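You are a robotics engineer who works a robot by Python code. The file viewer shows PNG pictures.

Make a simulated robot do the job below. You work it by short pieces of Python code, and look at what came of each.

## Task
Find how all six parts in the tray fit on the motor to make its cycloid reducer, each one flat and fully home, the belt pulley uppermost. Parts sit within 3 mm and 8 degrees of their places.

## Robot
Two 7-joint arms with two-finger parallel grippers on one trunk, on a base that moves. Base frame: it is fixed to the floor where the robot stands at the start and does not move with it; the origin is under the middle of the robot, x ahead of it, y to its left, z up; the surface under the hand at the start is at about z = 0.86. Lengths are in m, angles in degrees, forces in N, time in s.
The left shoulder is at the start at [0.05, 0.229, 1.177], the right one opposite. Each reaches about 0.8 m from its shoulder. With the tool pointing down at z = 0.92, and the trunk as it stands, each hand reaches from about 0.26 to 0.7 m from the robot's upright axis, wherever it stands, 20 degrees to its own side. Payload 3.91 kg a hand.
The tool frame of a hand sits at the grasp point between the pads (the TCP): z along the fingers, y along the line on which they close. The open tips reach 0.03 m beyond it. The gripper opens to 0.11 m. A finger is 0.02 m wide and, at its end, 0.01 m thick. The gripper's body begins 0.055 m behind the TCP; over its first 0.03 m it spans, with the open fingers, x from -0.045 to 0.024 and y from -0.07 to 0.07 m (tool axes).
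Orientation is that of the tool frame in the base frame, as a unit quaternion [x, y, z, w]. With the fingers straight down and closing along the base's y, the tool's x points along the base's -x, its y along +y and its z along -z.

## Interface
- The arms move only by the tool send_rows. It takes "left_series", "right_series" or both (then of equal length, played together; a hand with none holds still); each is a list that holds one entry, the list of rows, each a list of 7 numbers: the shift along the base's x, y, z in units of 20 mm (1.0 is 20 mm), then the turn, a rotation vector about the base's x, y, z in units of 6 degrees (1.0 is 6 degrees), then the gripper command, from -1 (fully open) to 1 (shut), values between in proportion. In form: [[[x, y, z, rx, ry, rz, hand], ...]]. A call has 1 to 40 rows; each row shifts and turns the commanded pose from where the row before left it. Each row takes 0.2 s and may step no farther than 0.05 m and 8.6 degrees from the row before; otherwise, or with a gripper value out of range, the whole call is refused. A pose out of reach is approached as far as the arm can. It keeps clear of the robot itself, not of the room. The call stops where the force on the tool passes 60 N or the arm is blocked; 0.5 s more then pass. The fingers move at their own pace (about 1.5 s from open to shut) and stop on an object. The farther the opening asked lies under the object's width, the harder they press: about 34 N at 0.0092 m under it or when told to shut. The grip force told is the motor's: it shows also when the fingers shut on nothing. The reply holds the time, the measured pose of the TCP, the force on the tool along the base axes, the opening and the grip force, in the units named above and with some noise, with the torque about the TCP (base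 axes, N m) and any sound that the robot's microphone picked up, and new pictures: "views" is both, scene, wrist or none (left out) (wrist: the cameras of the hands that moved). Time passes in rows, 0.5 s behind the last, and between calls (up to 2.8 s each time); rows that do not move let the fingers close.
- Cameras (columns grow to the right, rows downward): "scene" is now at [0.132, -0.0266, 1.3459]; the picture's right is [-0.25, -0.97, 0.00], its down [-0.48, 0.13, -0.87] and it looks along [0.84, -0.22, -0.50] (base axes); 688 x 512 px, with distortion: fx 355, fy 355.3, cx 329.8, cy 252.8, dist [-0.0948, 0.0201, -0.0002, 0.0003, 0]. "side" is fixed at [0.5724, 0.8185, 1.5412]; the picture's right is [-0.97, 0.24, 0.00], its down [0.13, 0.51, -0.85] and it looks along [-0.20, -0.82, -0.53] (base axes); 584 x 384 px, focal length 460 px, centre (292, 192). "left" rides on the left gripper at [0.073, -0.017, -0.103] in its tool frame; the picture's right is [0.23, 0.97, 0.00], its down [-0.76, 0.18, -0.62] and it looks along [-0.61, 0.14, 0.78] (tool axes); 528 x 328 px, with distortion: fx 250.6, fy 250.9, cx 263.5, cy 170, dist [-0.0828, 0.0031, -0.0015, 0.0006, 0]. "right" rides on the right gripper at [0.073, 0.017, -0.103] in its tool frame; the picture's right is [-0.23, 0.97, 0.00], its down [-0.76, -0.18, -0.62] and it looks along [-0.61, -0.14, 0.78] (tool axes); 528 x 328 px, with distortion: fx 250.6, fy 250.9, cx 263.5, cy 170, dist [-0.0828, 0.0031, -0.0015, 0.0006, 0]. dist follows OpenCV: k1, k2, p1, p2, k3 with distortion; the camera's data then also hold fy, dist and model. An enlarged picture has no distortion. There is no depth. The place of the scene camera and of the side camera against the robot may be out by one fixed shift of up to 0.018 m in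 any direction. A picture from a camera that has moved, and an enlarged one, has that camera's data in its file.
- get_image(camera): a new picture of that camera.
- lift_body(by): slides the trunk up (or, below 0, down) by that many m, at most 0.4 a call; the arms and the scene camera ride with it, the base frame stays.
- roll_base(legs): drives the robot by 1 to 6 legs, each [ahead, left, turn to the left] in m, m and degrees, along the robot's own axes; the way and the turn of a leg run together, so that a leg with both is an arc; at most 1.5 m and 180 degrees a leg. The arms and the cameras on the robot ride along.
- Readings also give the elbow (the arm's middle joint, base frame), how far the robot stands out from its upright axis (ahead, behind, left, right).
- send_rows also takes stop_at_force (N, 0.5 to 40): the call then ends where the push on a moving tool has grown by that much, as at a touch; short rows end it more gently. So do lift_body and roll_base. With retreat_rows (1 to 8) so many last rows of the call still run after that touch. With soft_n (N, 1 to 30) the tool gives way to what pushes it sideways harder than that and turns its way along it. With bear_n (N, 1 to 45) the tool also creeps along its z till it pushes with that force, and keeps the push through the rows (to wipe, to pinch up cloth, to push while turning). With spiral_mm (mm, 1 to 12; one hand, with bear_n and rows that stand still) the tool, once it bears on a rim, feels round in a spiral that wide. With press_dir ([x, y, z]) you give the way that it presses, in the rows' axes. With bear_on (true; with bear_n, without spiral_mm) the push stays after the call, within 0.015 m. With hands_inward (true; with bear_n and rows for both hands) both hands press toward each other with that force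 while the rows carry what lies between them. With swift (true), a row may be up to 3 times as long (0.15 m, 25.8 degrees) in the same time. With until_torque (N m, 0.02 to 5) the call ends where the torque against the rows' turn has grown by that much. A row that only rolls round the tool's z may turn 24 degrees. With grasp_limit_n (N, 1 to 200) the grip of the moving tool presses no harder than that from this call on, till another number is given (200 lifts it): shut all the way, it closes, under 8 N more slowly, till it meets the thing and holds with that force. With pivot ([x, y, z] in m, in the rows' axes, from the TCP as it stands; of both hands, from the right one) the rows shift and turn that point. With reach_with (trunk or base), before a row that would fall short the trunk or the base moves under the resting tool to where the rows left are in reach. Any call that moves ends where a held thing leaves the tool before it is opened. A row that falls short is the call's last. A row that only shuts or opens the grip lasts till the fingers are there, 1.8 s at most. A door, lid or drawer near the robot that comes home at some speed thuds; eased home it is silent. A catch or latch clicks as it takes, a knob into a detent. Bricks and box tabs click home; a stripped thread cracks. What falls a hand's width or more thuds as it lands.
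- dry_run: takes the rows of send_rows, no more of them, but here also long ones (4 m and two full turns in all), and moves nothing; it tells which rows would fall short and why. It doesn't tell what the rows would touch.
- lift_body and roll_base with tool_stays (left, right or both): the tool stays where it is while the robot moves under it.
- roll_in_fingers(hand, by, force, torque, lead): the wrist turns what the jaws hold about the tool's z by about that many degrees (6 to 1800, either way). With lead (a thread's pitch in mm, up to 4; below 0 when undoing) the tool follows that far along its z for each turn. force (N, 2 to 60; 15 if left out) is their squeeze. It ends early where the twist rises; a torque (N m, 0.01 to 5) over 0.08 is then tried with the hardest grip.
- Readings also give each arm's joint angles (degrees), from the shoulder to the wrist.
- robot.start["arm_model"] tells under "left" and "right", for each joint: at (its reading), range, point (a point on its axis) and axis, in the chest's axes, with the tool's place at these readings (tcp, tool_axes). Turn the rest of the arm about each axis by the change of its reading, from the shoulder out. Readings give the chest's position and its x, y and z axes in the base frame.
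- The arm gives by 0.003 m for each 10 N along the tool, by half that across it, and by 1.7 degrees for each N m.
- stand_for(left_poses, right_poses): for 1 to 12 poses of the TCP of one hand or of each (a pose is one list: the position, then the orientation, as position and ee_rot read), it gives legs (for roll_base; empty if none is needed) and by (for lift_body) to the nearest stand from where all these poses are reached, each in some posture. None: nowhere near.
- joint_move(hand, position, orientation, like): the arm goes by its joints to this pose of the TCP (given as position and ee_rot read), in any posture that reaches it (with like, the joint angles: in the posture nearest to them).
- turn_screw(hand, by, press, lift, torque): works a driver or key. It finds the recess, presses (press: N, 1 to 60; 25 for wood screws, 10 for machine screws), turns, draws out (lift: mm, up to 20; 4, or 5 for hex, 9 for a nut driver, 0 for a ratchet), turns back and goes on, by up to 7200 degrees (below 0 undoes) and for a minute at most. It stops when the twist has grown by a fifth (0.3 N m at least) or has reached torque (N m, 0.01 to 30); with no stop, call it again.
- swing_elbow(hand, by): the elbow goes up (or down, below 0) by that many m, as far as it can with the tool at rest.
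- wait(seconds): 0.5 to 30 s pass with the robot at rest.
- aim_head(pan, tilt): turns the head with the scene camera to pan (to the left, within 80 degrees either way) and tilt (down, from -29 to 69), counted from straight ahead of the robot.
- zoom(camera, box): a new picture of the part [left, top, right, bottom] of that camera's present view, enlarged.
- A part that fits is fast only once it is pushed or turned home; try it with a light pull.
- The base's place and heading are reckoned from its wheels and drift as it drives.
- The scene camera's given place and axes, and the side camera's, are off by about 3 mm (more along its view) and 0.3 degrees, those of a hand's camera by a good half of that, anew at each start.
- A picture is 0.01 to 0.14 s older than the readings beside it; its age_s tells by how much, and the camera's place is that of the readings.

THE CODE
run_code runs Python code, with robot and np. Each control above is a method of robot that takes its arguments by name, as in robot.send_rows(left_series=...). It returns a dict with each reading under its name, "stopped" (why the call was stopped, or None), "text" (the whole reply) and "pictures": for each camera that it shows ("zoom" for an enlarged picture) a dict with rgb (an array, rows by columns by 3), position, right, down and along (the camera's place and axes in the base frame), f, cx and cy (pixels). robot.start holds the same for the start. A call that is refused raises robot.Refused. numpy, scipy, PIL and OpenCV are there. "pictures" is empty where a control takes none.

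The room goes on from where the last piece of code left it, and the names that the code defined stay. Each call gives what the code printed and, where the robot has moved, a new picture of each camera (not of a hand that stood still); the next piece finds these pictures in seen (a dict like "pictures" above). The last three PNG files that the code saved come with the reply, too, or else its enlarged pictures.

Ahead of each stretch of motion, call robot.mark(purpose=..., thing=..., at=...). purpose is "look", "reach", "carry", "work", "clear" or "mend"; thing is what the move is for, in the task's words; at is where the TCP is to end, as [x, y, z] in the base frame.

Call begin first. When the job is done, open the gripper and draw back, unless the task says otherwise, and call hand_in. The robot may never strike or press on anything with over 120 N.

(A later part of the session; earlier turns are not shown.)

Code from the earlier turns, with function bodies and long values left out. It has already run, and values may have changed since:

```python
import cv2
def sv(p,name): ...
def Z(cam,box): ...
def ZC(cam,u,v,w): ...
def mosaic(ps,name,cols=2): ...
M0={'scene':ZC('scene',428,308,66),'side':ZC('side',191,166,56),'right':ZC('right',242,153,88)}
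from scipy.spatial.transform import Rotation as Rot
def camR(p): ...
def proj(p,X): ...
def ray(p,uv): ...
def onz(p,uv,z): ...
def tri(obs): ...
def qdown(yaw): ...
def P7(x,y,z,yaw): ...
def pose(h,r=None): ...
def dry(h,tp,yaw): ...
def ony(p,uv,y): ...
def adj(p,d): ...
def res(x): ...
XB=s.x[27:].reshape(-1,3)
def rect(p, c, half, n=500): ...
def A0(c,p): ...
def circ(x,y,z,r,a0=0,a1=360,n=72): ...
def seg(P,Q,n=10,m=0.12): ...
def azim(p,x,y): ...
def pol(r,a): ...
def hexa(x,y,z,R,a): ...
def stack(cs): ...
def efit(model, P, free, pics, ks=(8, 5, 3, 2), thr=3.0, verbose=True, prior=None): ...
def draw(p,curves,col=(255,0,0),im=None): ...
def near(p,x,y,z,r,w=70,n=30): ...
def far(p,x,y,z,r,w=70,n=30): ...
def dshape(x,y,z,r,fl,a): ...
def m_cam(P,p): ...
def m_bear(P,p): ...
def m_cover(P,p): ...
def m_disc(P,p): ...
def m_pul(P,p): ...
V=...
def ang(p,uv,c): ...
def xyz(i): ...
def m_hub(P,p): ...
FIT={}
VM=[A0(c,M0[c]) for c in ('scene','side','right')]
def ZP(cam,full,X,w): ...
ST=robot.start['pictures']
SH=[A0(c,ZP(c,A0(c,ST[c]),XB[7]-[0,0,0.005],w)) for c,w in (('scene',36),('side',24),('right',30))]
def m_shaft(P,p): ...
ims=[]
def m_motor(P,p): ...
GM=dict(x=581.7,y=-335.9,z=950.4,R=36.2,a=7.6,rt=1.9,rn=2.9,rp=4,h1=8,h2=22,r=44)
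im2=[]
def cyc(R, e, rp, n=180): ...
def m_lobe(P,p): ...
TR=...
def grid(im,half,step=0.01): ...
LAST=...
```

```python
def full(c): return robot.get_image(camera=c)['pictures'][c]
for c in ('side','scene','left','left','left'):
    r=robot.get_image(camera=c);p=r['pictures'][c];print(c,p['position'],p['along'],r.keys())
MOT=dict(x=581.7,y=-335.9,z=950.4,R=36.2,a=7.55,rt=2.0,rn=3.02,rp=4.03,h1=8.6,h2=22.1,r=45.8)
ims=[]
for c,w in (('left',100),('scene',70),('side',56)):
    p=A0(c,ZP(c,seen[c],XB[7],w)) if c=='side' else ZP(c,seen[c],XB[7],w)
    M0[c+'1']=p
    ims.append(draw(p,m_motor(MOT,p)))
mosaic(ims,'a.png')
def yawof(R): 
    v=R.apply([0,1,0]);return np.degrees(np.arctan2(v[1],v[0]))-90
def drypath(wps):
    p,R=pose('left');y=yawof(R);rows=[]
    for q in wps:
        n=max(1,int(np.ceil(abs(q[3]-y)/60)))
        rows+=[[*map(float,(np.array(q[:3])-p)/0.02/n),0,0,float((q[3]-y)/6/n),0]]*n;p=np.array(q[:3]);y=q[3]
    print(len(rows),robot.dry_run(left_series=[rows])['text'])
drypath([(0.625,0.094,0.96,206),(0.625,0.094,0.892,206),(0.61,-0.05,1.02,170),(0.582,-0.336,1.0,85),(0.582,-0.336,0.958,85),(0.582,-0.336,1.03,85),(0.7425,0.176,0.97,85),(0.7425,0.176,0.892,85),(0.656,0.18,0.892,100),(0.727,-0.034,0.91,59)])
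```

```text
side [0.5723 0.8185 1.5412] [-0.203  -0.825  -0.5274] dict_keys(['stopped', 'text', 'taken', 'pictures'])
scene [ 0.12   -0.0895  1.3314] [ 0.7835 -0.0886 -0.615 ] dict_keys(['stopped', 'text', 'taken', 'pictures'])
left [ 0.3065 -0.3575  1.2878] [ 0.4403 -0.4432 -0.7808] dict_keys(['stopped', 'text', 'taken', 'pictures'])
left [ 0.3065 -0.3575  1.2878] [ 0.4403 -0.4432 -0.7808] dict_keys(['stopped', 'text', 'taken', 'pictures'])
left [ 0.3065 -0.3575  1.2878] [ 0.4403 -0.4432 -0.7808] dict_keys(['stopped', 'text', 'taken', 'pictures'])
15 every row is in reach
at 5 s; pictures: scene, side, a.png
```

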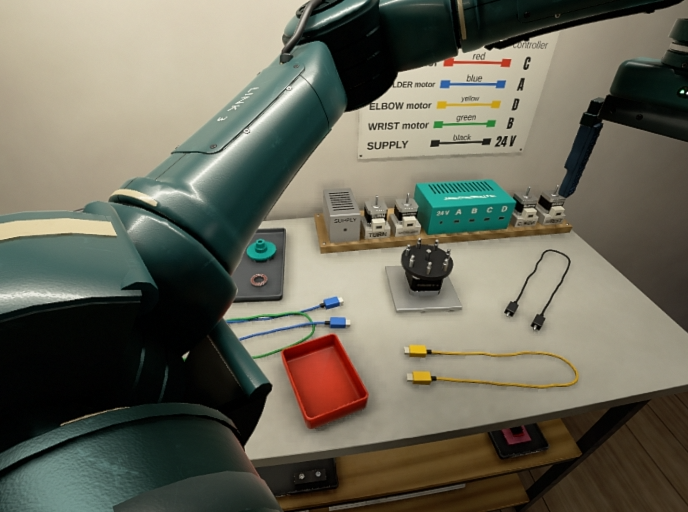

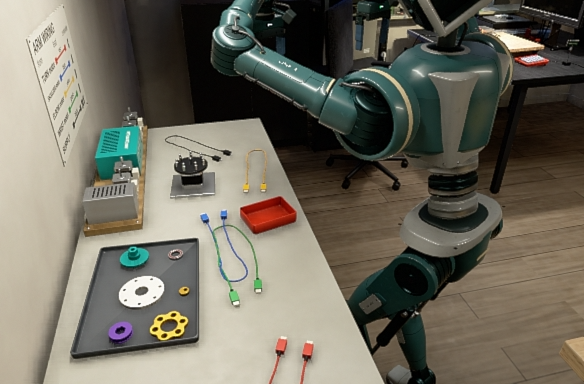

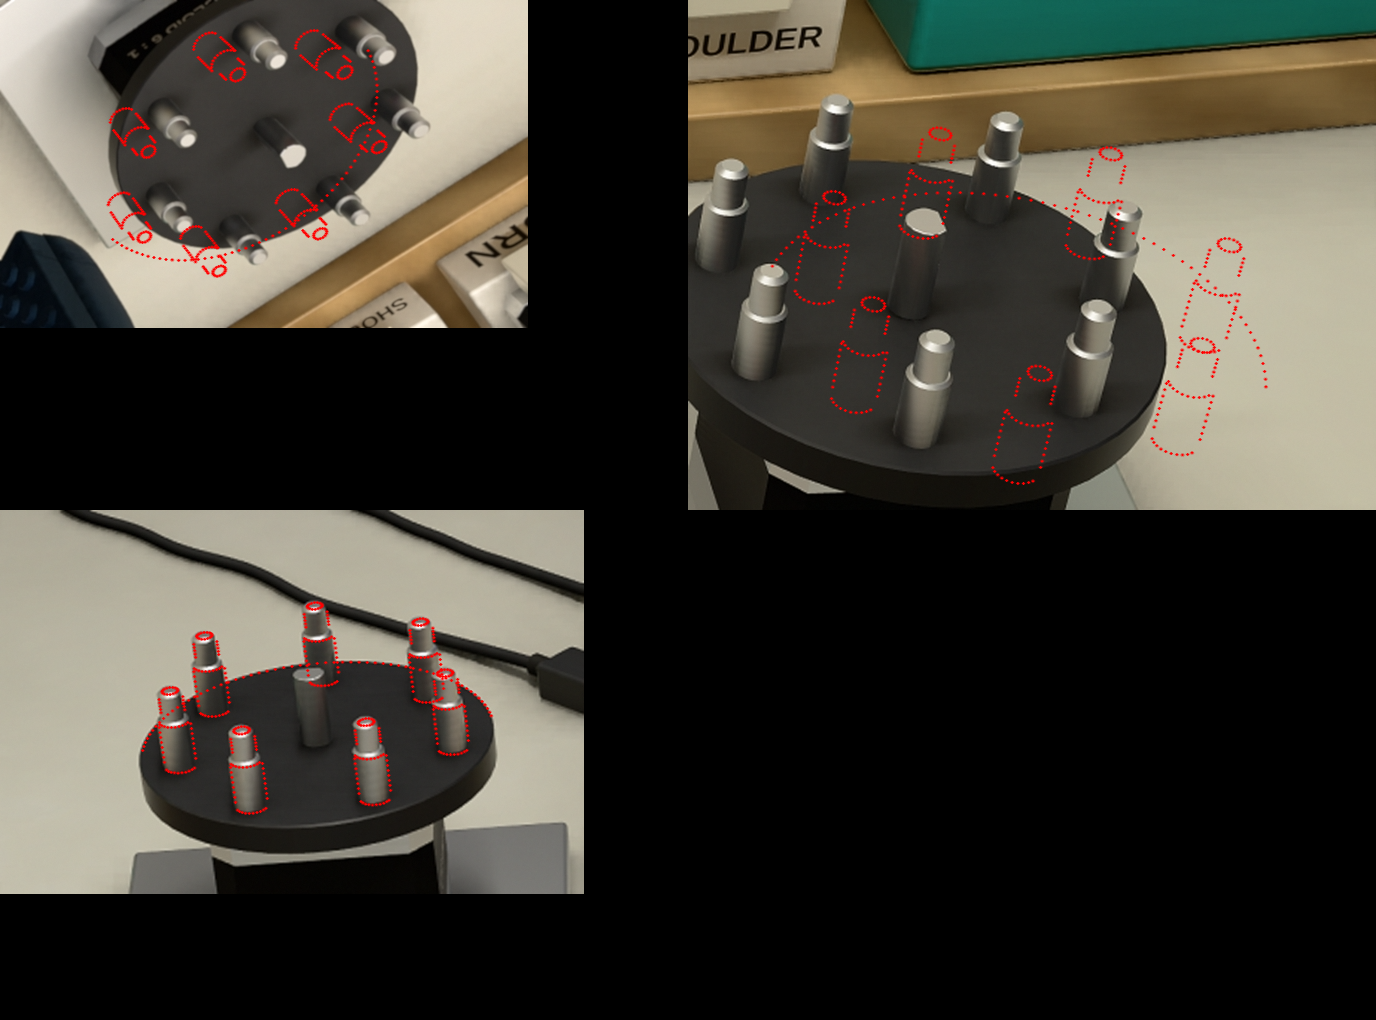

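```python
p=M0['left1'];X=onz(p,(292,154),0.9489)[0]*1000
Fl=efit(m_motor,dict(MOT,x=X[0],y=X[1],a=9),['x','y','a'],[p]);efit(m_motor,Fl,['x','y','z','a'],[p])
p=M0['scene1'];X=onz(p,(925-688,221),0.9531)[0]*1000
Fs=efit(m_motor,dict(MOT,x=X[0],y=X[1],z=954.6,a=9),['x','y','a'],[p]);efit(m_motor,Fs,['x','y','z','a'],[p])
ph=ZC('scene',261,251,60);X=onz(ph,np.array(np.nonzero((ph['rgb'][...,1]>120)&(ph['rgb'][...,0]<70))).mean(1)[::-1],0.879)[0]*1000
Fh=efit(m_hub,dict(FIT['hub'][0],x=X[0],y=X[1],z=898.3,a=0),['x','y','a'],[ph],ks=(15,10,5,3,2))
a0=np.array([726.8-581.7,-34.05+335.9]);a1=np.array([Fh['x']-Fs['x'],Fh['y']-Fs['y']]);print(np.linalg.norm(a0),np.linalg.norm(a1),np.degrees(np.arctan2(a1[1],a1[0])-np.arctan2(a0[1],a0[0])))
b=np.array([5,-55.]);a0=np.array([581.7,-335.9])-b;a1=np.array([Fl['x'],Fl['y']])-b;print(np.linalg.norm(a0),np.linalg.norm(a1),np.degrees(np.arctan2(a1[1],a1[0])-np.arctan2(a0[1],a0[0])))
```

```text
{'x': 586.25, 'y': -324.91, 'a': 8.78} n 464 inl 400 med 0.37
{'x': 586.87, 'y': -324.82, 'z': 949.62, 'a': 8.78} n 463 inl 410 med 0.26
{'x': 588.76, 'y': -318.34, 'a': 8.92} n 446 inl 334 med 0.52
{'x': 586.42, 'y': -317.22, 'z': 956.52, 'a': 8.94} n 444 inl 399 med 0.25
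{'x': 725.71, 'y': -12.34, 'a': -0.56} n 250 inl 242 med 0.24
334.9140673366826 335.244610567479 1.5611351926231078
641.4730703622718 640.8583185252104 1.0614484183594837
at 5 s; pictures: 085_zoom.png
```

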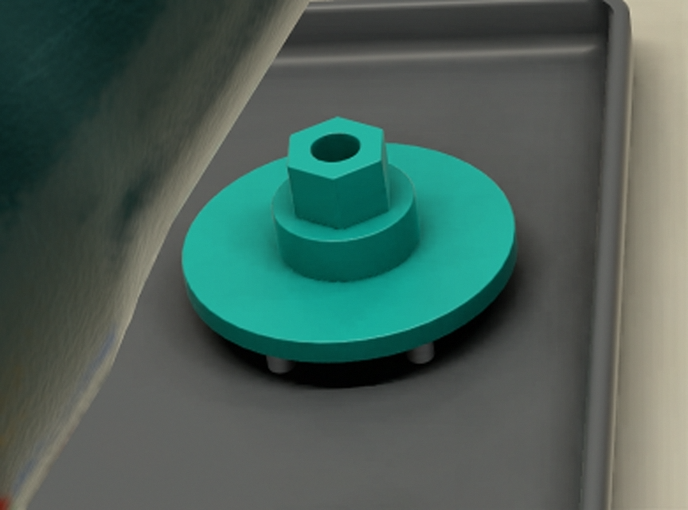

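```python
DEL=1.15
def W2B(xy):
    R=Rot.from_euler('z',DEL,degrees=True).as_matrix()[:2,:2]
    return R@(np.array(xy[:2])-[581.7,-335.9])+[586.4,-324.6]
def gcmd(gap): return float(np.clip(1-gap/0.055,-1,1))
def Ryaw(y): return Rot.from_quat(qdown(y))
CMD=dict(p=pose('left')[0],yaw=yawof(pose('left')[1]),g=-1.0);print(CMD)
def rep(r):
    p,R=pose('left',r);z=R.apply([0,0,1])
    print('t',r['time'],'stop',r['stopped'],'p',p*1000,'err',(p-CMD['p'])*1000,'yaw %.2f (%.2f)'%(yawof(R)%360,CMD['yaw']%360),'tilt',np.degrees(z[:2]).round(2),'F',r['left_force'],'T',r['left_torque'],'gap',r['left_finger_gap'],r['left_gripper_force'],'q',r['left_joint angles'],'elb',r['left_elbow'],'chest',r['chest position'])
    for l in r['text'].split('\n'):
        if not l.startswith(('time','left_','right_','trunk','robot x','stands','chest','head')): print('  >>',l)
def send(P,Y,Gs,**kw):
    global LAST
    P=np.vstack([CMD['p'],P]);Y=np.r_[CMD['yaw'],Y]
    rows=[[*map(float,d/0.02),0.,0.,float(dy/6),float(g)] for d,dy,g in zip(np.diff(P,axis=0),np.diff(Y),Gs)]
    LAST=robot.send_rows(left_series=[rows],**kw)
    CMD.update(p=P[-1].copy(),yaw=float(Y[-1]),g=float(Gs[-1]));rep(LAST)
    if LAST['stopped']: CMD['p']=pose('left')[0]
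    return LAST
def plan(ctrl,yaw=None,gap=None,v=0.04,w=7.8,yr=(0,1),gr=(0,0.8),nmin=2):
    # Bezier through control points, eased at both ends
    from scipy.special import comb
    C=np.vstack([CMD['p'],ctrl]);m=len(C)-1;t=np.linspace(0,1,400)[:,None]
    B=sum(comb(m,i)*t**i*(1-t)**(m-i)*C[i] for i in range(m+1))
    s=np.r_[0,np.cumsum(np.linalg.norm(np.diff(B,axis=0),axis=1))];L=s[-1]
    yaw=CMD['yaw'] if yaw is None else yaw;g1=CMD['g'] if gap is None else gcmd(gap)
    for n in range(nmin,41):
        k=np.arange(n)+0.5;sp=np.minimum(1,np.minimum(k/2.5,(n-k)/3.5));u=np.cumsum(sp)/sp.sum()
        P=np.c_[[np.interp(u*L,s,B[:,i]) for i in range(3)]].T
        Y=CMD['yaw']+(yaw-CMD['yaw'])*np.clip((u-yr[0])/(yr[1]-yr[0]),0,1)
        if L*np.diff(np.r_[0,u]).max()<=v and abs(np.diff(np.r_[CMD['yaw'],Y])).max()<=w: break
    return P,Y,CMD['g']+(g1-CMD['g'])*np.clip((u-gr[0])/(gr[1]-gr[0]),0,1)
def go(ctrl,yaw=None,gap=None,kw={},**k): return send(*plan(ctrl,yaw,gap,**k),**kw)
c=W2B([625.3,94.0])/1000;print(c)
robot.mark(purpose='reach',thing='eccentric cam',at=[float(c[0]),float(c[1]),0.892])
go([[c[0],c[1],1.08],[c[0],c[1],0.925]],yaw=207.05,gap=0.032,w=8.4);
```

```text
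{'p': array([ 0.3577, -0.4087,  1.1854]), 'yaw': np.float64(-58.3096695348663), 'g': -1.0}
[0.6214 0.1061]
t 12.4 stop None p [622.8 104.1 924.9] err [ 1.4368 -1.9885 -0.1   ] yaw 207.41 (207.05) tilt [-0.31 -0.19] F [-0.4, -0.5, -0.9] T [0.04, 0.0, -0.02] gap 0.032 0.1 q [91.6, 119.9, -101.8, 103.1, -92.9, 80.2, 69.2] elb [0.3922, 0.2873, 1.1688] chest [0.0051, -0.052, 1.175]
  >> left joints allow a turn about the tool's z of: [240.0, -100.0]
at 12 s; pictures: scene, left, side
```

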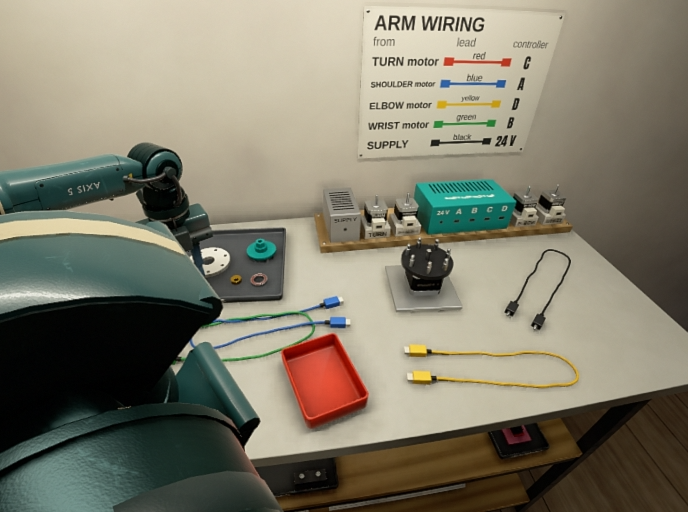

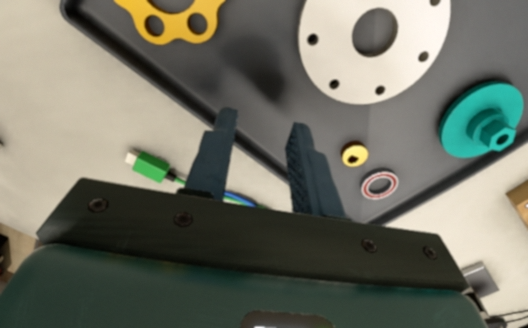

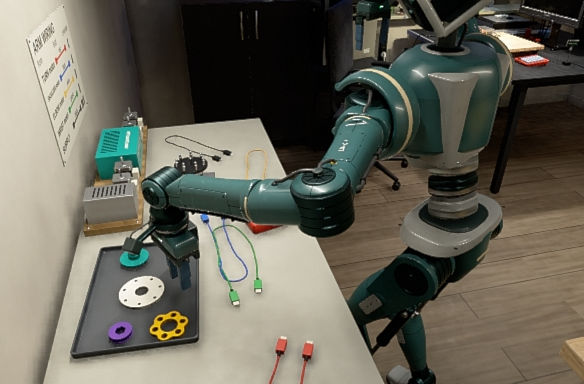

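```python
print(LAST['text'])
def undist(p,uv):
    K=np.array([[p['f'],0,p['cx']],[0,p.get('fy',p['f']),p['cy']],[0,0,1]])
    return cv2.undistortPoints(np.array(uv,float).reshape(-1,1,2),K,np.array(p.get('dist',np.zeros(5))),P=K).reshape(-1,2)
fl=full('left');print(onz(fl,undist(fl,[(354,154),(379,185),(375,32)]),0.869))
a=ZC('left',354,154,88);b=ZC('scene',247,279,60);c_=ZC('side',182,272,80);d=ZC('left',265,130,130)
mosaic([a,b,c_,d],'a.png')
```

```text
time: 12.4
left_position: [0.6228, 0.1041, 0.9249]
left_ee_rot: [0.972, 0.237, -0.003, 0.001]
left_force: [-0.4, -0.5, -0.9]
left_torque: [0.04, 0.0, -0.02]
left_finger_gap: 0.032
left_gripper_force: 0.1
left_joint angles: [91.6, 119.9, -101.8, 103.1, -92.9, 80.2, 69.2]
left_elbow: [0.3922, 0.2873, 1.1688]
right_position: [0.0037, -0.5337, 1.1937]
right_ee_rot: [0.488, 0.873, -0.001, 0.0]
right_force: [-0.2, 0.1, 0.3]
right_torque: [-0.01, 0.02, -0.01]
right_finger_gap: 0.11
right_gripper_force: 0.1
right_joint angles: [110.0, 52.6, -76.6, 102.0, -70.4, 115.3, -124.7]
right_elbow: [-0.2646, -0.5015, 1.2487]
left joints allow a turn about the tool's z of: [240.0, -100.0]
trunk travel left (down, up): [-0.397, 0.106]
robot x, y, heading: [0.005, -0.0551, -58.4]
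stands out: [0.456, 0.295, 0.711, 0.531]
chest position: [0.0051, -0.052, 1.175]
chest axes: [[0.5246, -0.8513, 0.0], [0.8513, 0.5246, 0.0], [0.0, 0.0, 1.0]]
head pan, tilt: [51.9, 38.0]
[[ 0.6418  0.0271  0.869 ]
 [ 0.6362 -0.0167  0.869 ]
 [ 0.7035  0.0876  0.869 ]]
at 12 s; pictures: a.png
```

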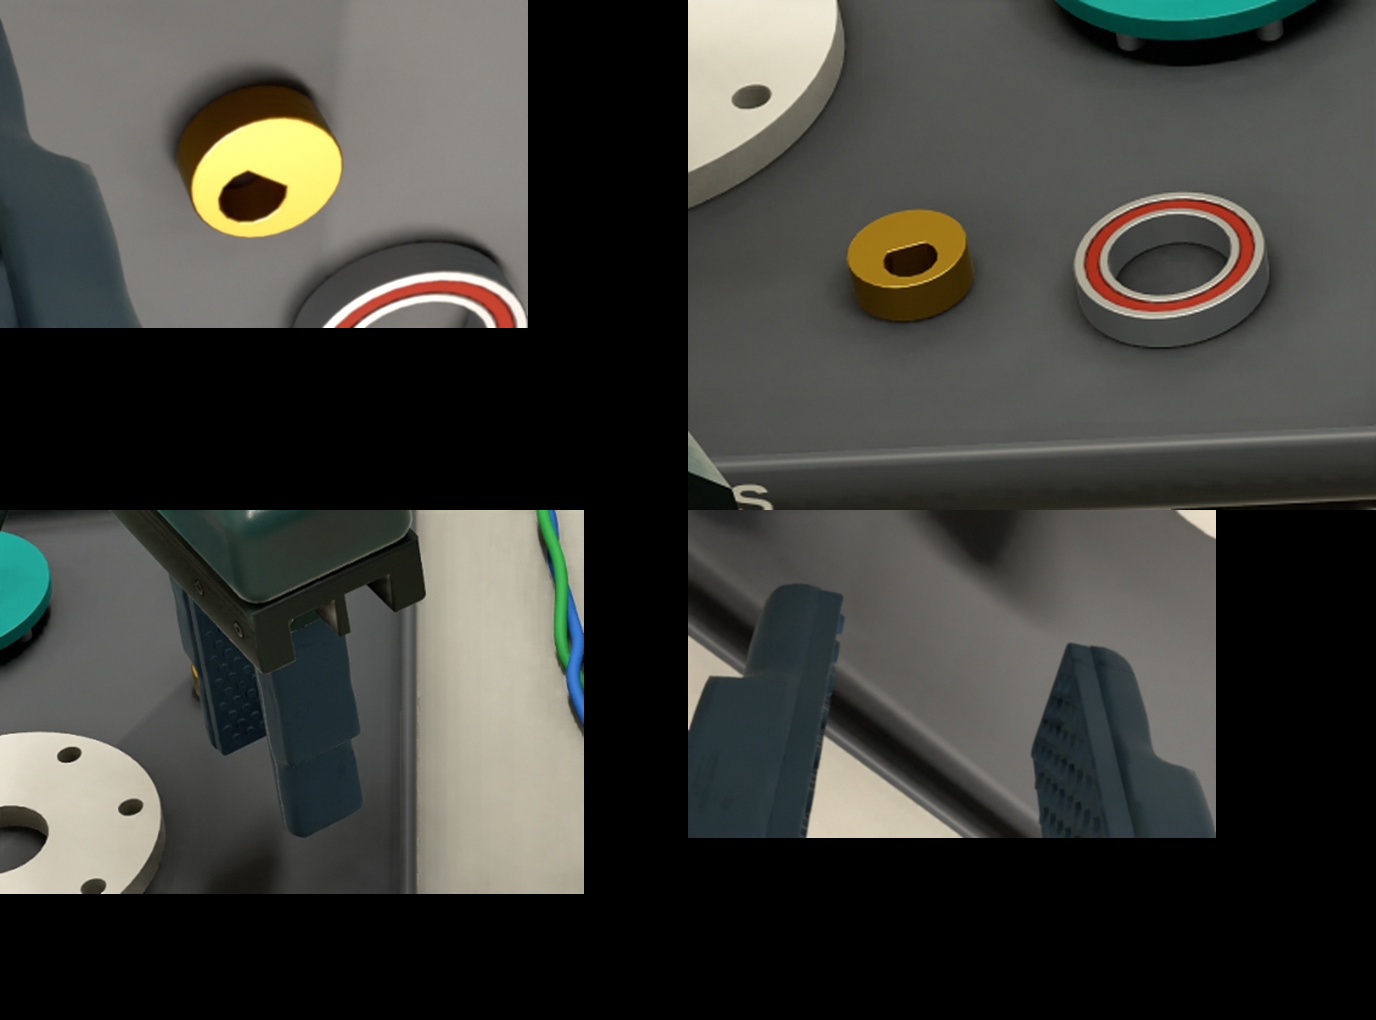

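```python
# nominal mount of the left camera, from the start pictures
p0=ST['left'];Rt0=Rot.from_matrix(np.array(robot.start['arm_model']['left']['tool_axes']).T)
RM=Rt0.inv()*Rot.from_matrix(camR(p0).T);TM=np.array([0.073,-0.017,-0.103])
print(RM.as_matrix().T)
def tcp(p):
    R=Rot.from_matrix(camR(p).T)*RM.inv();return p['position']-R.apply(TM),R
def show_tcp(p):
    t,R=tcp(p);print('tcp',t*1000,'err',(t-CMD['p'])*1000,'yaw %.2f'%(yawof(R)%360),'tilt',np.degrees(R.apply([0,0,1])[:2]));return t,R
t,R=show_tcp(a)
def m_fing(P,p):
    t,R=tcp(p);cs=[];o=np.array([P['x'],P['y'],P['z']]);W=lambda v:t*1000+R.apply(o+v)
    for s in (-1,1):
        y=s*P['g']/2
        cs+=[seg(W([10,y,5]),W([10,y,30]),20,0),seg(W([-10,y,5]),W([-10,y,30]),20,0),seg(W([-10,y,30]),W([10,y,30]),20,0),seg(W([10,y,30]),W([10,y+s*10,30]),10,0)]
    return cs
X=onz(a,(267,177),0.8692)[0]*1000
CAM=dict(FIT['cam'][2],da=0,e=2.98)
Fc=efit(m_cam,dict(CAM,x=X[0],y=X[1],a=10),['x','y','a'],[a]);efit(m_cam,Fc,['x','y','z','a'],[a])
pc=Z('left',[290,0,470,112]);X=W2B([708.8,75.2])
Fv=efit(m_cover,dict(FIT['cover'][0],x=703.5,y=87.6,a=-17.2),['x','y','a'],[pc]);efit(m_cover,Fv,['x','y','z','a'],[pc]);print('expected',X)
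pb=ZC('left',379,185,88)
Fb=efit(m_bear,dict(FIT['bear'][0],x=636.2,y=-16.7),['x','y'],[pb],ks=(8,5,3,2));efit(m_bear,Fb,['x','y','z'],[pb]);print('expected',W2B([639.2,-30]))
ph=Z('left',[400,75,528,165]);X=W2B([726.8,-34.05])
Fh=efit(m_hub,dict(FIT['hub'][0],x=X[0],y=X[1],a=-0.3),['x','y','a'],[ph],ks=(8,5,3,2));efit(m_hub,Fh,['x','y','z','a'],[ph]);print('expected',X)
mosaic([draw(d,m_fing(dict(x=0,y=0,z=0,g=32),d)),draw(a,m_cam(Fc,a)),draw(pc,m_cover(Fv,pc)),draw(pb,m_bear(Fb,pb)),draw(ph,m_hub(Fh,ph))],'a.png')
```

```text
[[ 0.2263  0.9741 -0.001 ]
 [-0.7622  0.1765 -0.6229]
 [-0.6065  0.1417  0.7823]]
tcp [623.4743 103.9187 924.2521] err [ 2.1111 -2.1698 -0.7479] yaw 207.33 tilt [-0.3777 -0.2041]
{'x': 641.12, 'y': 24.78, 'a': 16.88} n 154 inl 127 med 0.29
{'x': 640.95, 'y': 24.26, 'z': 868.56, 'a': 17.1} n 154 inl 133 med 0.31
{'x': 703.05, 'y': 87.04, 'a': -17.15} n 225 inl 218 med 0.27
{'x': 703.08, 'y': 86.89, 'z': 868.52, 'a': -17.11} n 223 inl 218 med 0.25
expected [705.2236  88.9681]
{'x': 635.36, 'y': -18.37} n 156 inl 74 med 1.01
{'x': 633.23, 'y': -27.88, 'z': 859.44} n 167 inl 85 med 0.97
expected [637.749  -17.6076]
{'x': 723.45, 'y': -21.87, 'a': -0.18} n 249 inl 227 med 0.26
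{'x': 723.49, 'y': -21.99, 'z': 893.94, 'a': -0.18} n 249 inl 225 med 0.26
expected [725.4127 -19.8987]
at 12 s; pictures: a.png
```

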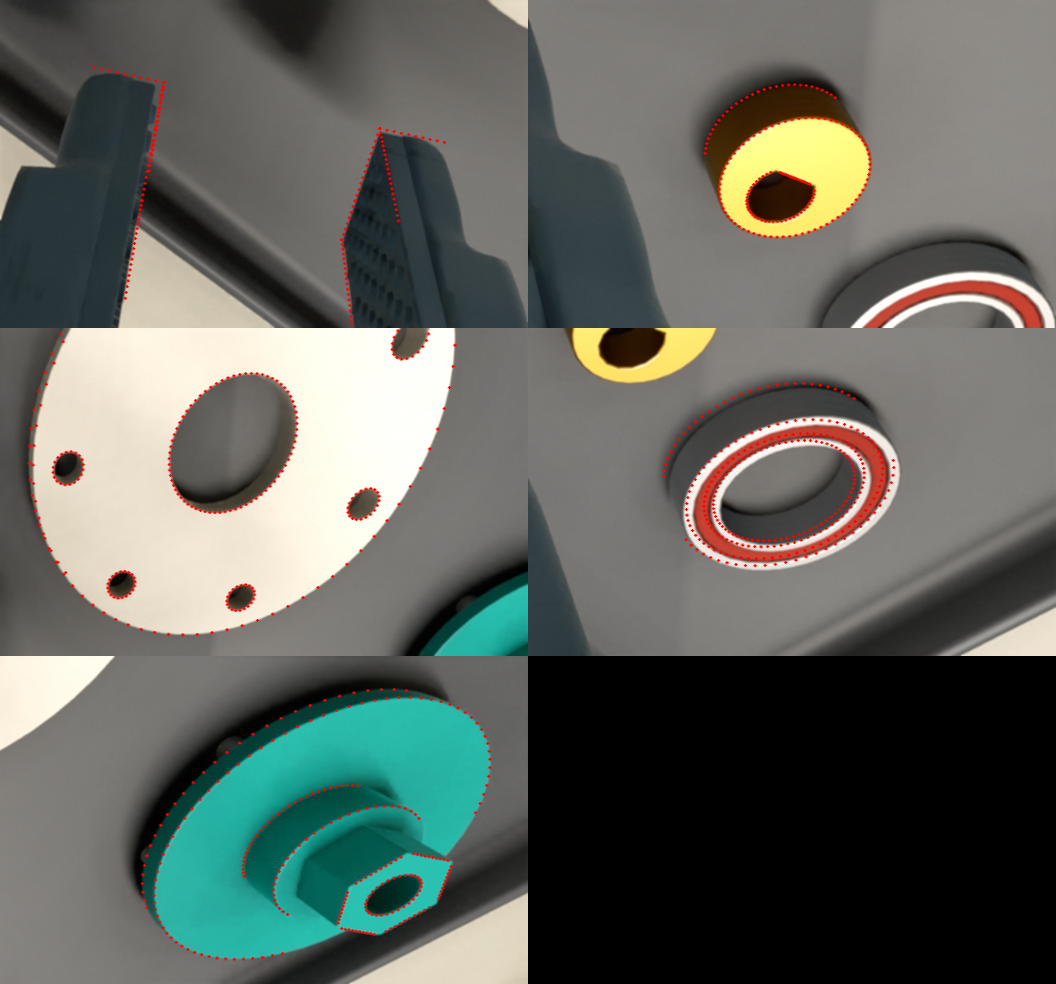

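```python
def send(P,Y,Gs,tilt=(0,0),**kw):
    global LAST
    n=len(Gs);P=np.vstack([CMD['p'],P]);Y=np.r_[CMD['yaw'],Y]
    rows=[[*map(float,d/0.02),float(tilt[0]/6/n),float(tilt[1]/6/n),float(dy/6),float(g)] for d,dy,g in zip(np.diff(P,axis=0),np.diff(Y),Gs)]
    LAST=robot.send_rows(left_series=[rows],**kw)
    CMD.update(p=P[-1].copy(),yaw=float(Y[-1]),g=float(Gs[-1]));rep(LAST)
    if LAST['stopped']: CMD['p']=pose('left')[0]
    return LAST
def LZ(X,wmm,c='left'):
    f=full(c);X=np.array(X,float)/1000;w=wmm/1000*f['f']/((X-f['position'])@f['along'])
    H,W=f['rgb'].shape[:2];u,v=proj(f,X)[0];h=w*H/W
    return Z(c,[max(0,u-w/2),max(0,v-h/2),min(W,u+w/2),min(H,v+h/2)])
E=t-CMD['p'];tg=np.array([0.6415,0.0247,0.9045])
robot.mark(purpose='reach',thing='eccentric cam',at=[0.6415,0.0247,0.892])
go([tg-E+[0,0,0.022],tg-E],yaw=197.0-0.25,gap=0.027,v=0.025);
a=LZ([Fc['x'],Fc['y'],868],45);t,R=show_tcp(a)
Fc=efit(m_cam,dict(Fc,z=868.8),['x','y','a'],[a],ks=(14,8,4,2));efit(m_cam,Fc,['x','y','z','a'],[a])
d=LZ([Fc['x'],Fc['y'],872],90)
mosaic([draw(a,m_cam(Fc,a)),draw(d,m_fing(dict(x=0,y=0,z=0,g=27),d))],'a.png')
```

```text
t 14.0 stop None p [640.4  24.4 905.1] err [ 1.0111 -2.4698 -0.1479] yaw 196.91 (196.75) tilt [-0.13  0.1 ] F [0.2, 0.3, 0.2] T [0.0, 0.0, 0.01] gap 0.026 0.1 q [92.4, 106.5, -106.5, 99.9, -93.1, 76.4, 69.0] elb [0.448, 0.2424, 1.1696] chest [0.0043, -0.0531, 1.1772]
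  >> left joints allow a turn about the tool's z of: [240.0, -100.0]
tcp [639.293   24.2724 905.1511] err [-0.0959 -2.5974 -0.0967] yaw 196.80 tilt [-0.2442  0.1951]
{'x': 638.75, 'y': 24.98, 'a': 15.62} n 138 inl 87 med 0.73
{'x': 639.63, 'y': 25.46, 'z': 870.5, 'a': 16.46} n 151 inl 103 med 0.67
at 14 s; pictures: scene, left, side, a.png
```

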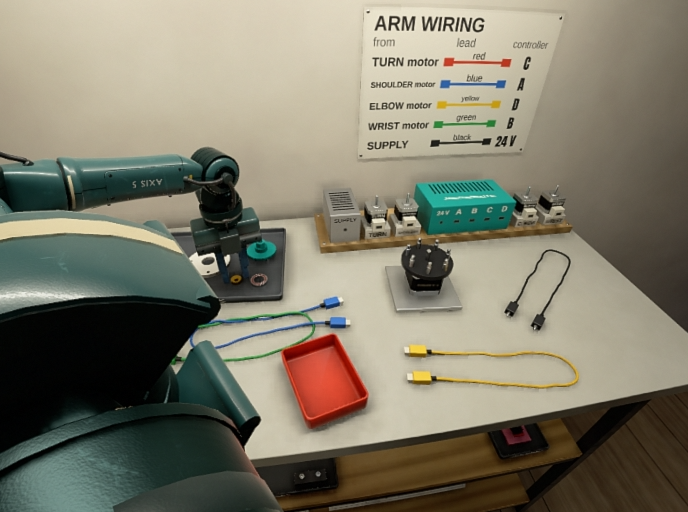

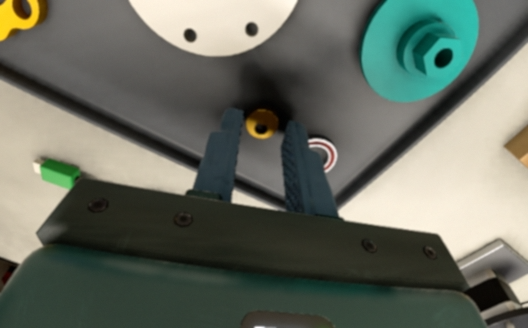

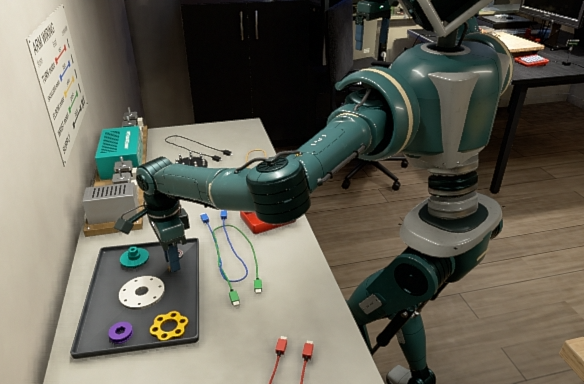

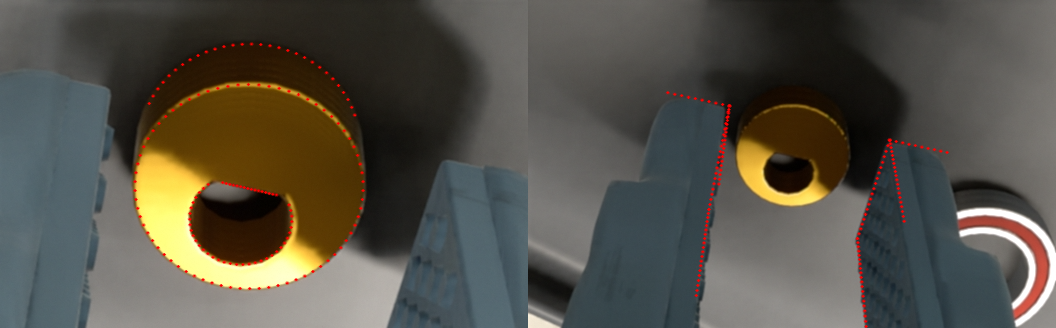

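```python
tg=CMD['p']+[-0.0002,0.0006,0];tg[2]=0.8928
go([tg],v=0.005,kw=dict(stop_at_force=6))
if not LAST['stopped']:
    send([CMD['p']],[CMD['yaw']],[1.0],grasp_limit_n=30)
a=LZ([Fc['x'],Fc['y'],868],40);t,R=show_tcp(a)
Fc=efit(m_cam,dict(Fc,x=t[0]*1000,y=t[1]*1000,z=t[2]*1000-23.5),['x','y','a'],[a],ks=(14,8,4,2));efit(m_cam,Fc,['x','y','z','a'],[a])
mosaic([a,draw(a,m_cam(Fc,a)),ZC('scene',237,277,50),ZC('side',174,268,40)],'a.png')
```

```text
t 15.3 stop None p [640.6  25.7 894. ] err [ 1.4111 -1.7698  1.2   ] yaw 196.91 (196.75) tilt [-0.11 -0.02] F [-1.0, 0.6, 2.8] T [-0.06, -0.02, 0.0] gap 0.026 0.1 q [91.5, 106.0, -108.0, 99.3, -93.1, 73.8, 69.0] elb [0.4472, 0.2399, 1.168] chest [0.0038, -0.0531, 1.1773]
  >> left joints allow a turn about the tool's z of: [240.0, -100.0]
t 16.1 stop None p [640.6  25.9 895. ] err [ 1.4111 -1.5698  2.2   ] yaw 196.91 (196.75) tilt [0. 0.] F [0.3, -1.1, 2.8] T [0.01, -0.02, 0.02] gap 0.0187 27.3 q [91.4, 106.2, -107.9, 99.5, -93.2, 73.8, 68.9] elb [0.4463, 0.2431, 1.1677] chest [0.004, -0.0532, 1.1772]
  >> left joints allow a turn about the tool's z of: [240.0, -100.0]
tcp [640.0105  25.6967 894.4863] err [ 0.8216 -1.7731  1.6863] yaw 196.84 tilt [-0.0251  0.0647]
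{'x': 640.55, 'y': 26.17, 'a': 16.12} n 125 inl 85 med 0.79
{'x': 640.43, 'y': 26.1, 'z': 870.72, 'a': 15.91} n 124 inl 80 med 0.72
at 16 s; pictures: scene, left, side, a.png
```

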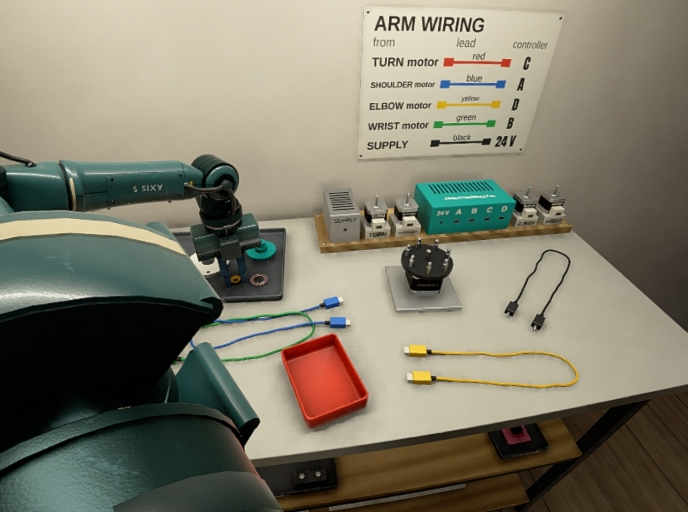

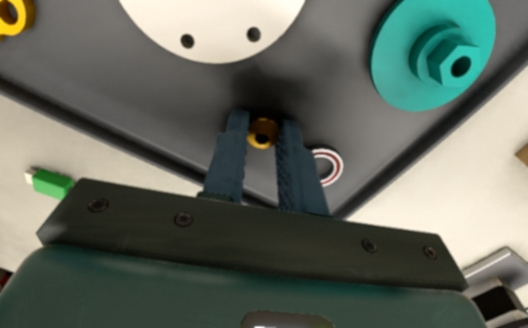

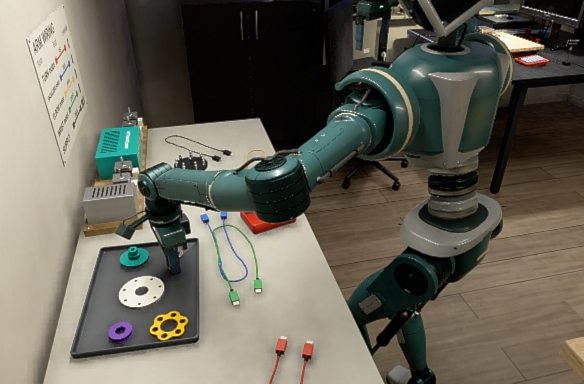

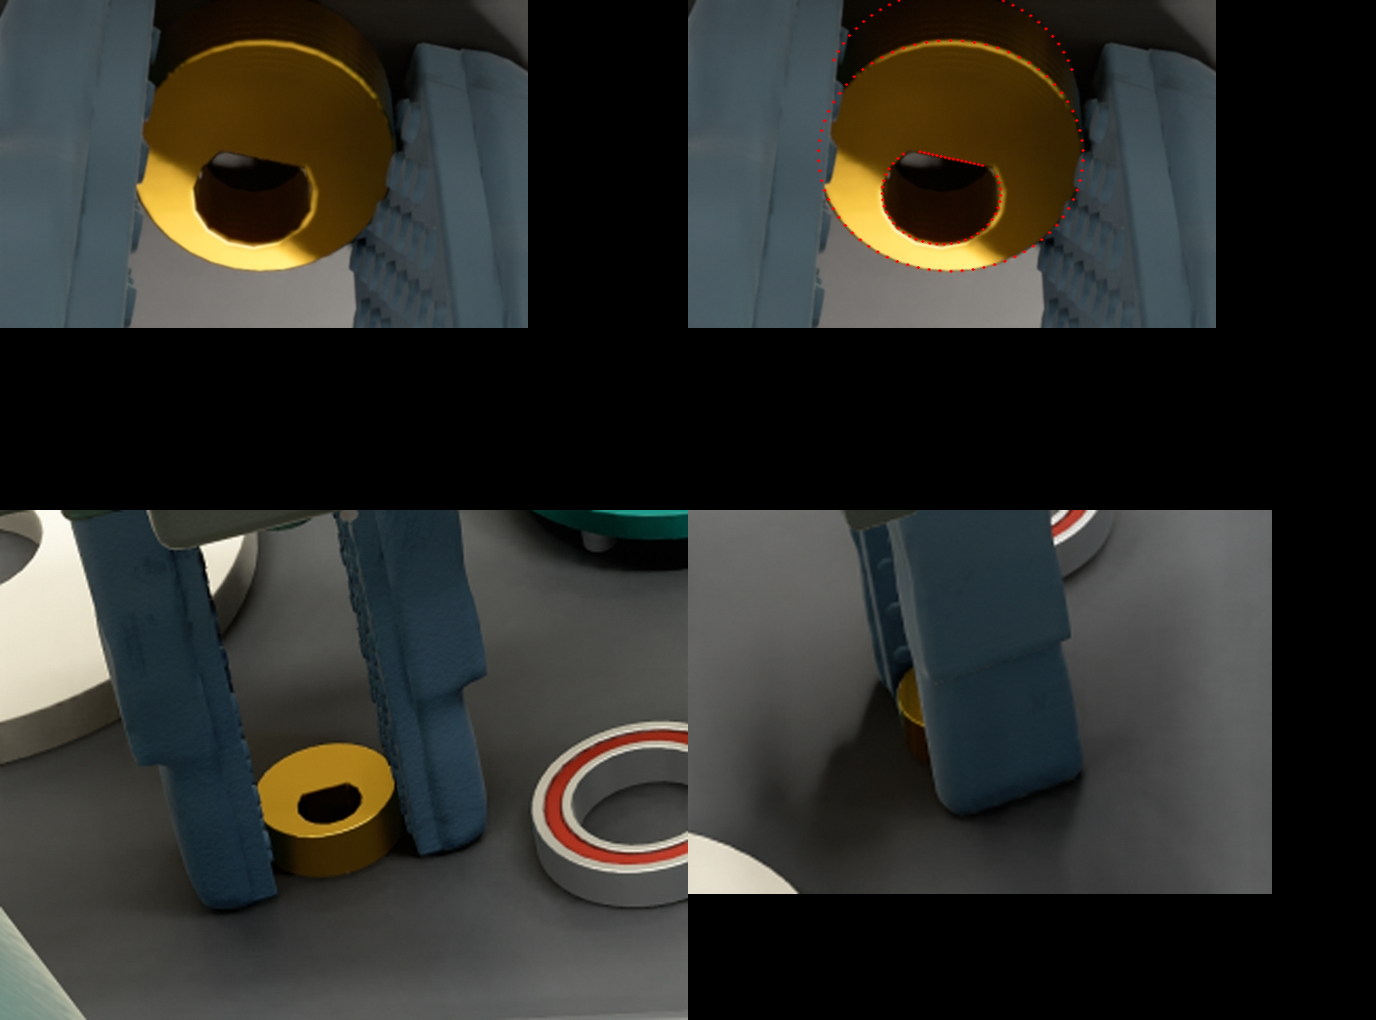

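```python
ZF=0.8937
tg=np.array([0.5845,-0.3268,0.988])
robot.mark(purpose='carry',thing='eccentric cam',at=[0.585,-0.328,0.961])
go([[*CMD['p'][:2],1.03],[*tg[:2],1.06],tg],yaw=86.25);
a=LZ([585,-326,945],150);t,R=show_tcp(a)
mosaic([a,LZ(t*1000-[0,0,23],45),ZC('scene',427,255,70),ZC('side',191,162,56)],'a.png')
```

```text
t 20.1 stop None p [ 585.3 -328.8  989. ] err [ 0.8 -2.   1. ] yaw 86.44 (86.25) tilt [0.01 0.16] F [-0.4, 0.2, -0.7] T [0.01, -0.01, 0.0] gap 0.0187 27.3 q [92.3, 51.3, -93.4, 76.4, -88.2, 89.0, -10.2] elb [0.5301, -0.032, 1.182] chest [0.0043, -0.0532, 1.1775]
  >> left joints allow a turn about the tool's z of: [160.0, -180.0]
tcp [ 585.7716 -327.9645  988.5182] err [ 1.2716 -1.1645  0.5182] yaw 86.40 tilt [0.0288 0.1735]
at 20 s; pictures: scene, left, side, a.png
```

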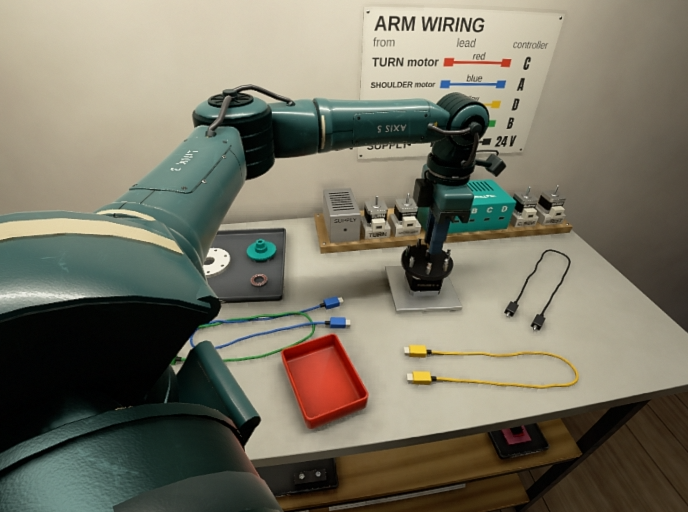

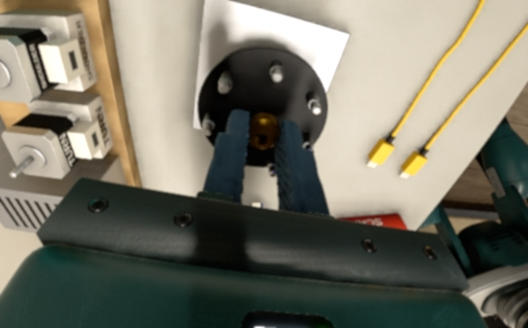

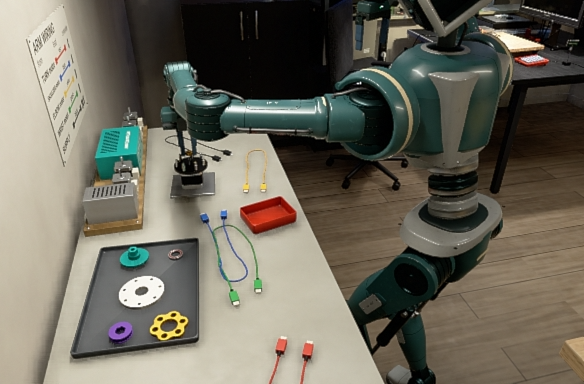

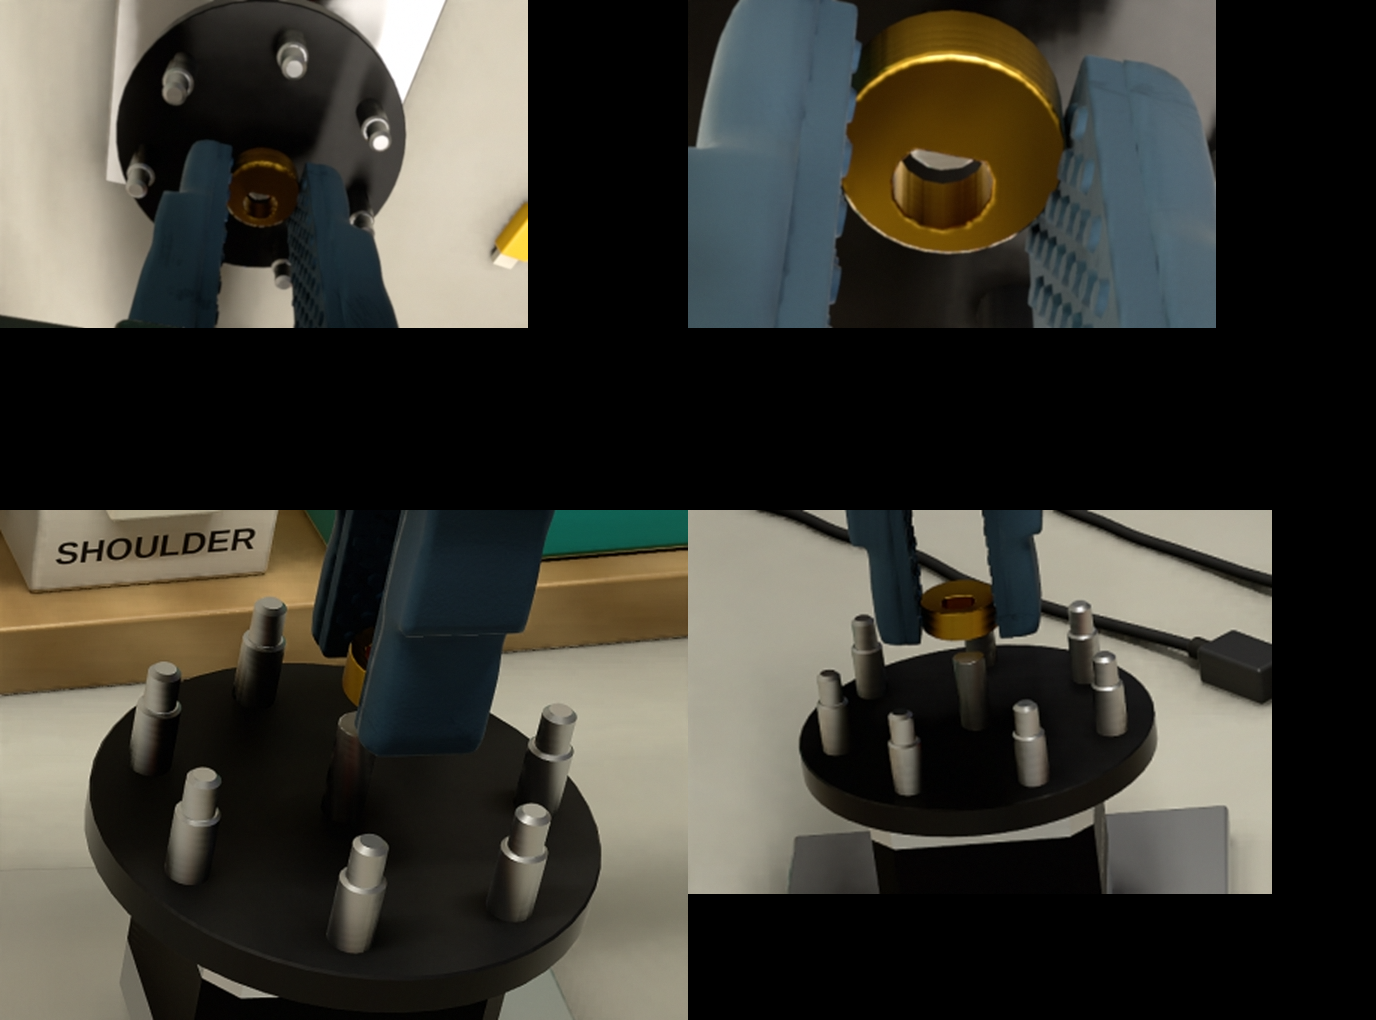

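```python
def m_motor(P,p):
    i=p.get('id','');x,y,z=P['x']+P.get('dx'+i,0),P['y']+P.get('dy'+i,0),P['z']+P.get('dz'+i,0);cs=[]
    for k in range(7):
        c=np.array([x,y])+pol(P['R'],P['a']+P.get('da'+i,0)+k*360/7)
        cs+=[circ(*c,z,P['rt'],n=16),near(p,*c,z-P['h0'],P['rn'],80,8),near(p,*c,z-P['h1'],P['rp'],70,8)]
        if not P.get('nobase'): cs+=[near(p,*c,z-P['h2'],P['rp'],70,8)]
        a=azim(p,*c)
        for s in (-90,90):
            cs+=[seg([*(c+pol(P['rn'],a+s)),z-1.5],[*(c+pol(P['rn'],a+s)),z-P['h1']+2],4)]
            if not P.get('nobase'): cs+=[seg([*(c+pol(P['rp'],a+s)),z-P['h1']],[*(c+pol(P['rp'],a+s)),z-P['h2']],6)]
    return cs+[far(p,x,y,z-P['h3'],P['r'],80,60),near(p,x,y,z-P['h4'],P['r'],75,60)]
PM=[dict(p,id=str(i)) for i,p in enumerate(VM+[M0['left1'],M0['scene1']])]
G0=dict(MOT,h0=1.0,h3=22.3,h4=29.3,R=36.15)
G0.update(dx3=586.87-581.7,dy3=-324.82+335.9,dz3=-0.8,da3=1.2,dx4=586.42-581.7,dy4=-317.22+335.9,dz4=6.1,da4=1.35)
for i in range(3): G0.update({k+str(i):0. for k in('dx','dy','dz','da')})
G0=efit(m_motor,G0,['h4'],PM,ks=(8,5))
fr=[k+str(i) for i in range(5) for k in('dx','dy','dz','da')]+['rt','rn','rp','h0','h1','h2','h3','h4','r']
G1=efit(m_motor,G0,fr,PM,ks=(3,2))
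mosaic([draw(p,m_motor(G1,p)) for p in PM[:4]],'a.png')
```

```text
{'h4': 30.47} n 2489 inl 1123 med 1.25
{'dx0': -1.75, 'dy0': 1.0, 'dz0': 2.09, 'da0': -0.06, 'dx1': 0.23, 'dy1': -0.33, 'dz1': 0.51, 'da1': 0.2, 'dx2': -1.46, 'dy2': 0.51, 'dz2': 2.58, 'da2': -0.04, 'dx3': 5.11, 'dy3': 11.08, 'dz3': -0.71, 'da3': 1.22, 'dx4': 3.96, 'dy4': 19.05, 'dz4': 6.79, 'da4': 1.39, 'rt': 2.02, 'rn': 3.03, 'rp': 4.03, 'h0': 1.07, 'h1': 8.7, 'h2': 22.09, 'h3': 22.62, 'h4': 30.25, 'r': 46.1} n 2445 inl 2221 med 0.24
at 20 s; pictures: a.png
```

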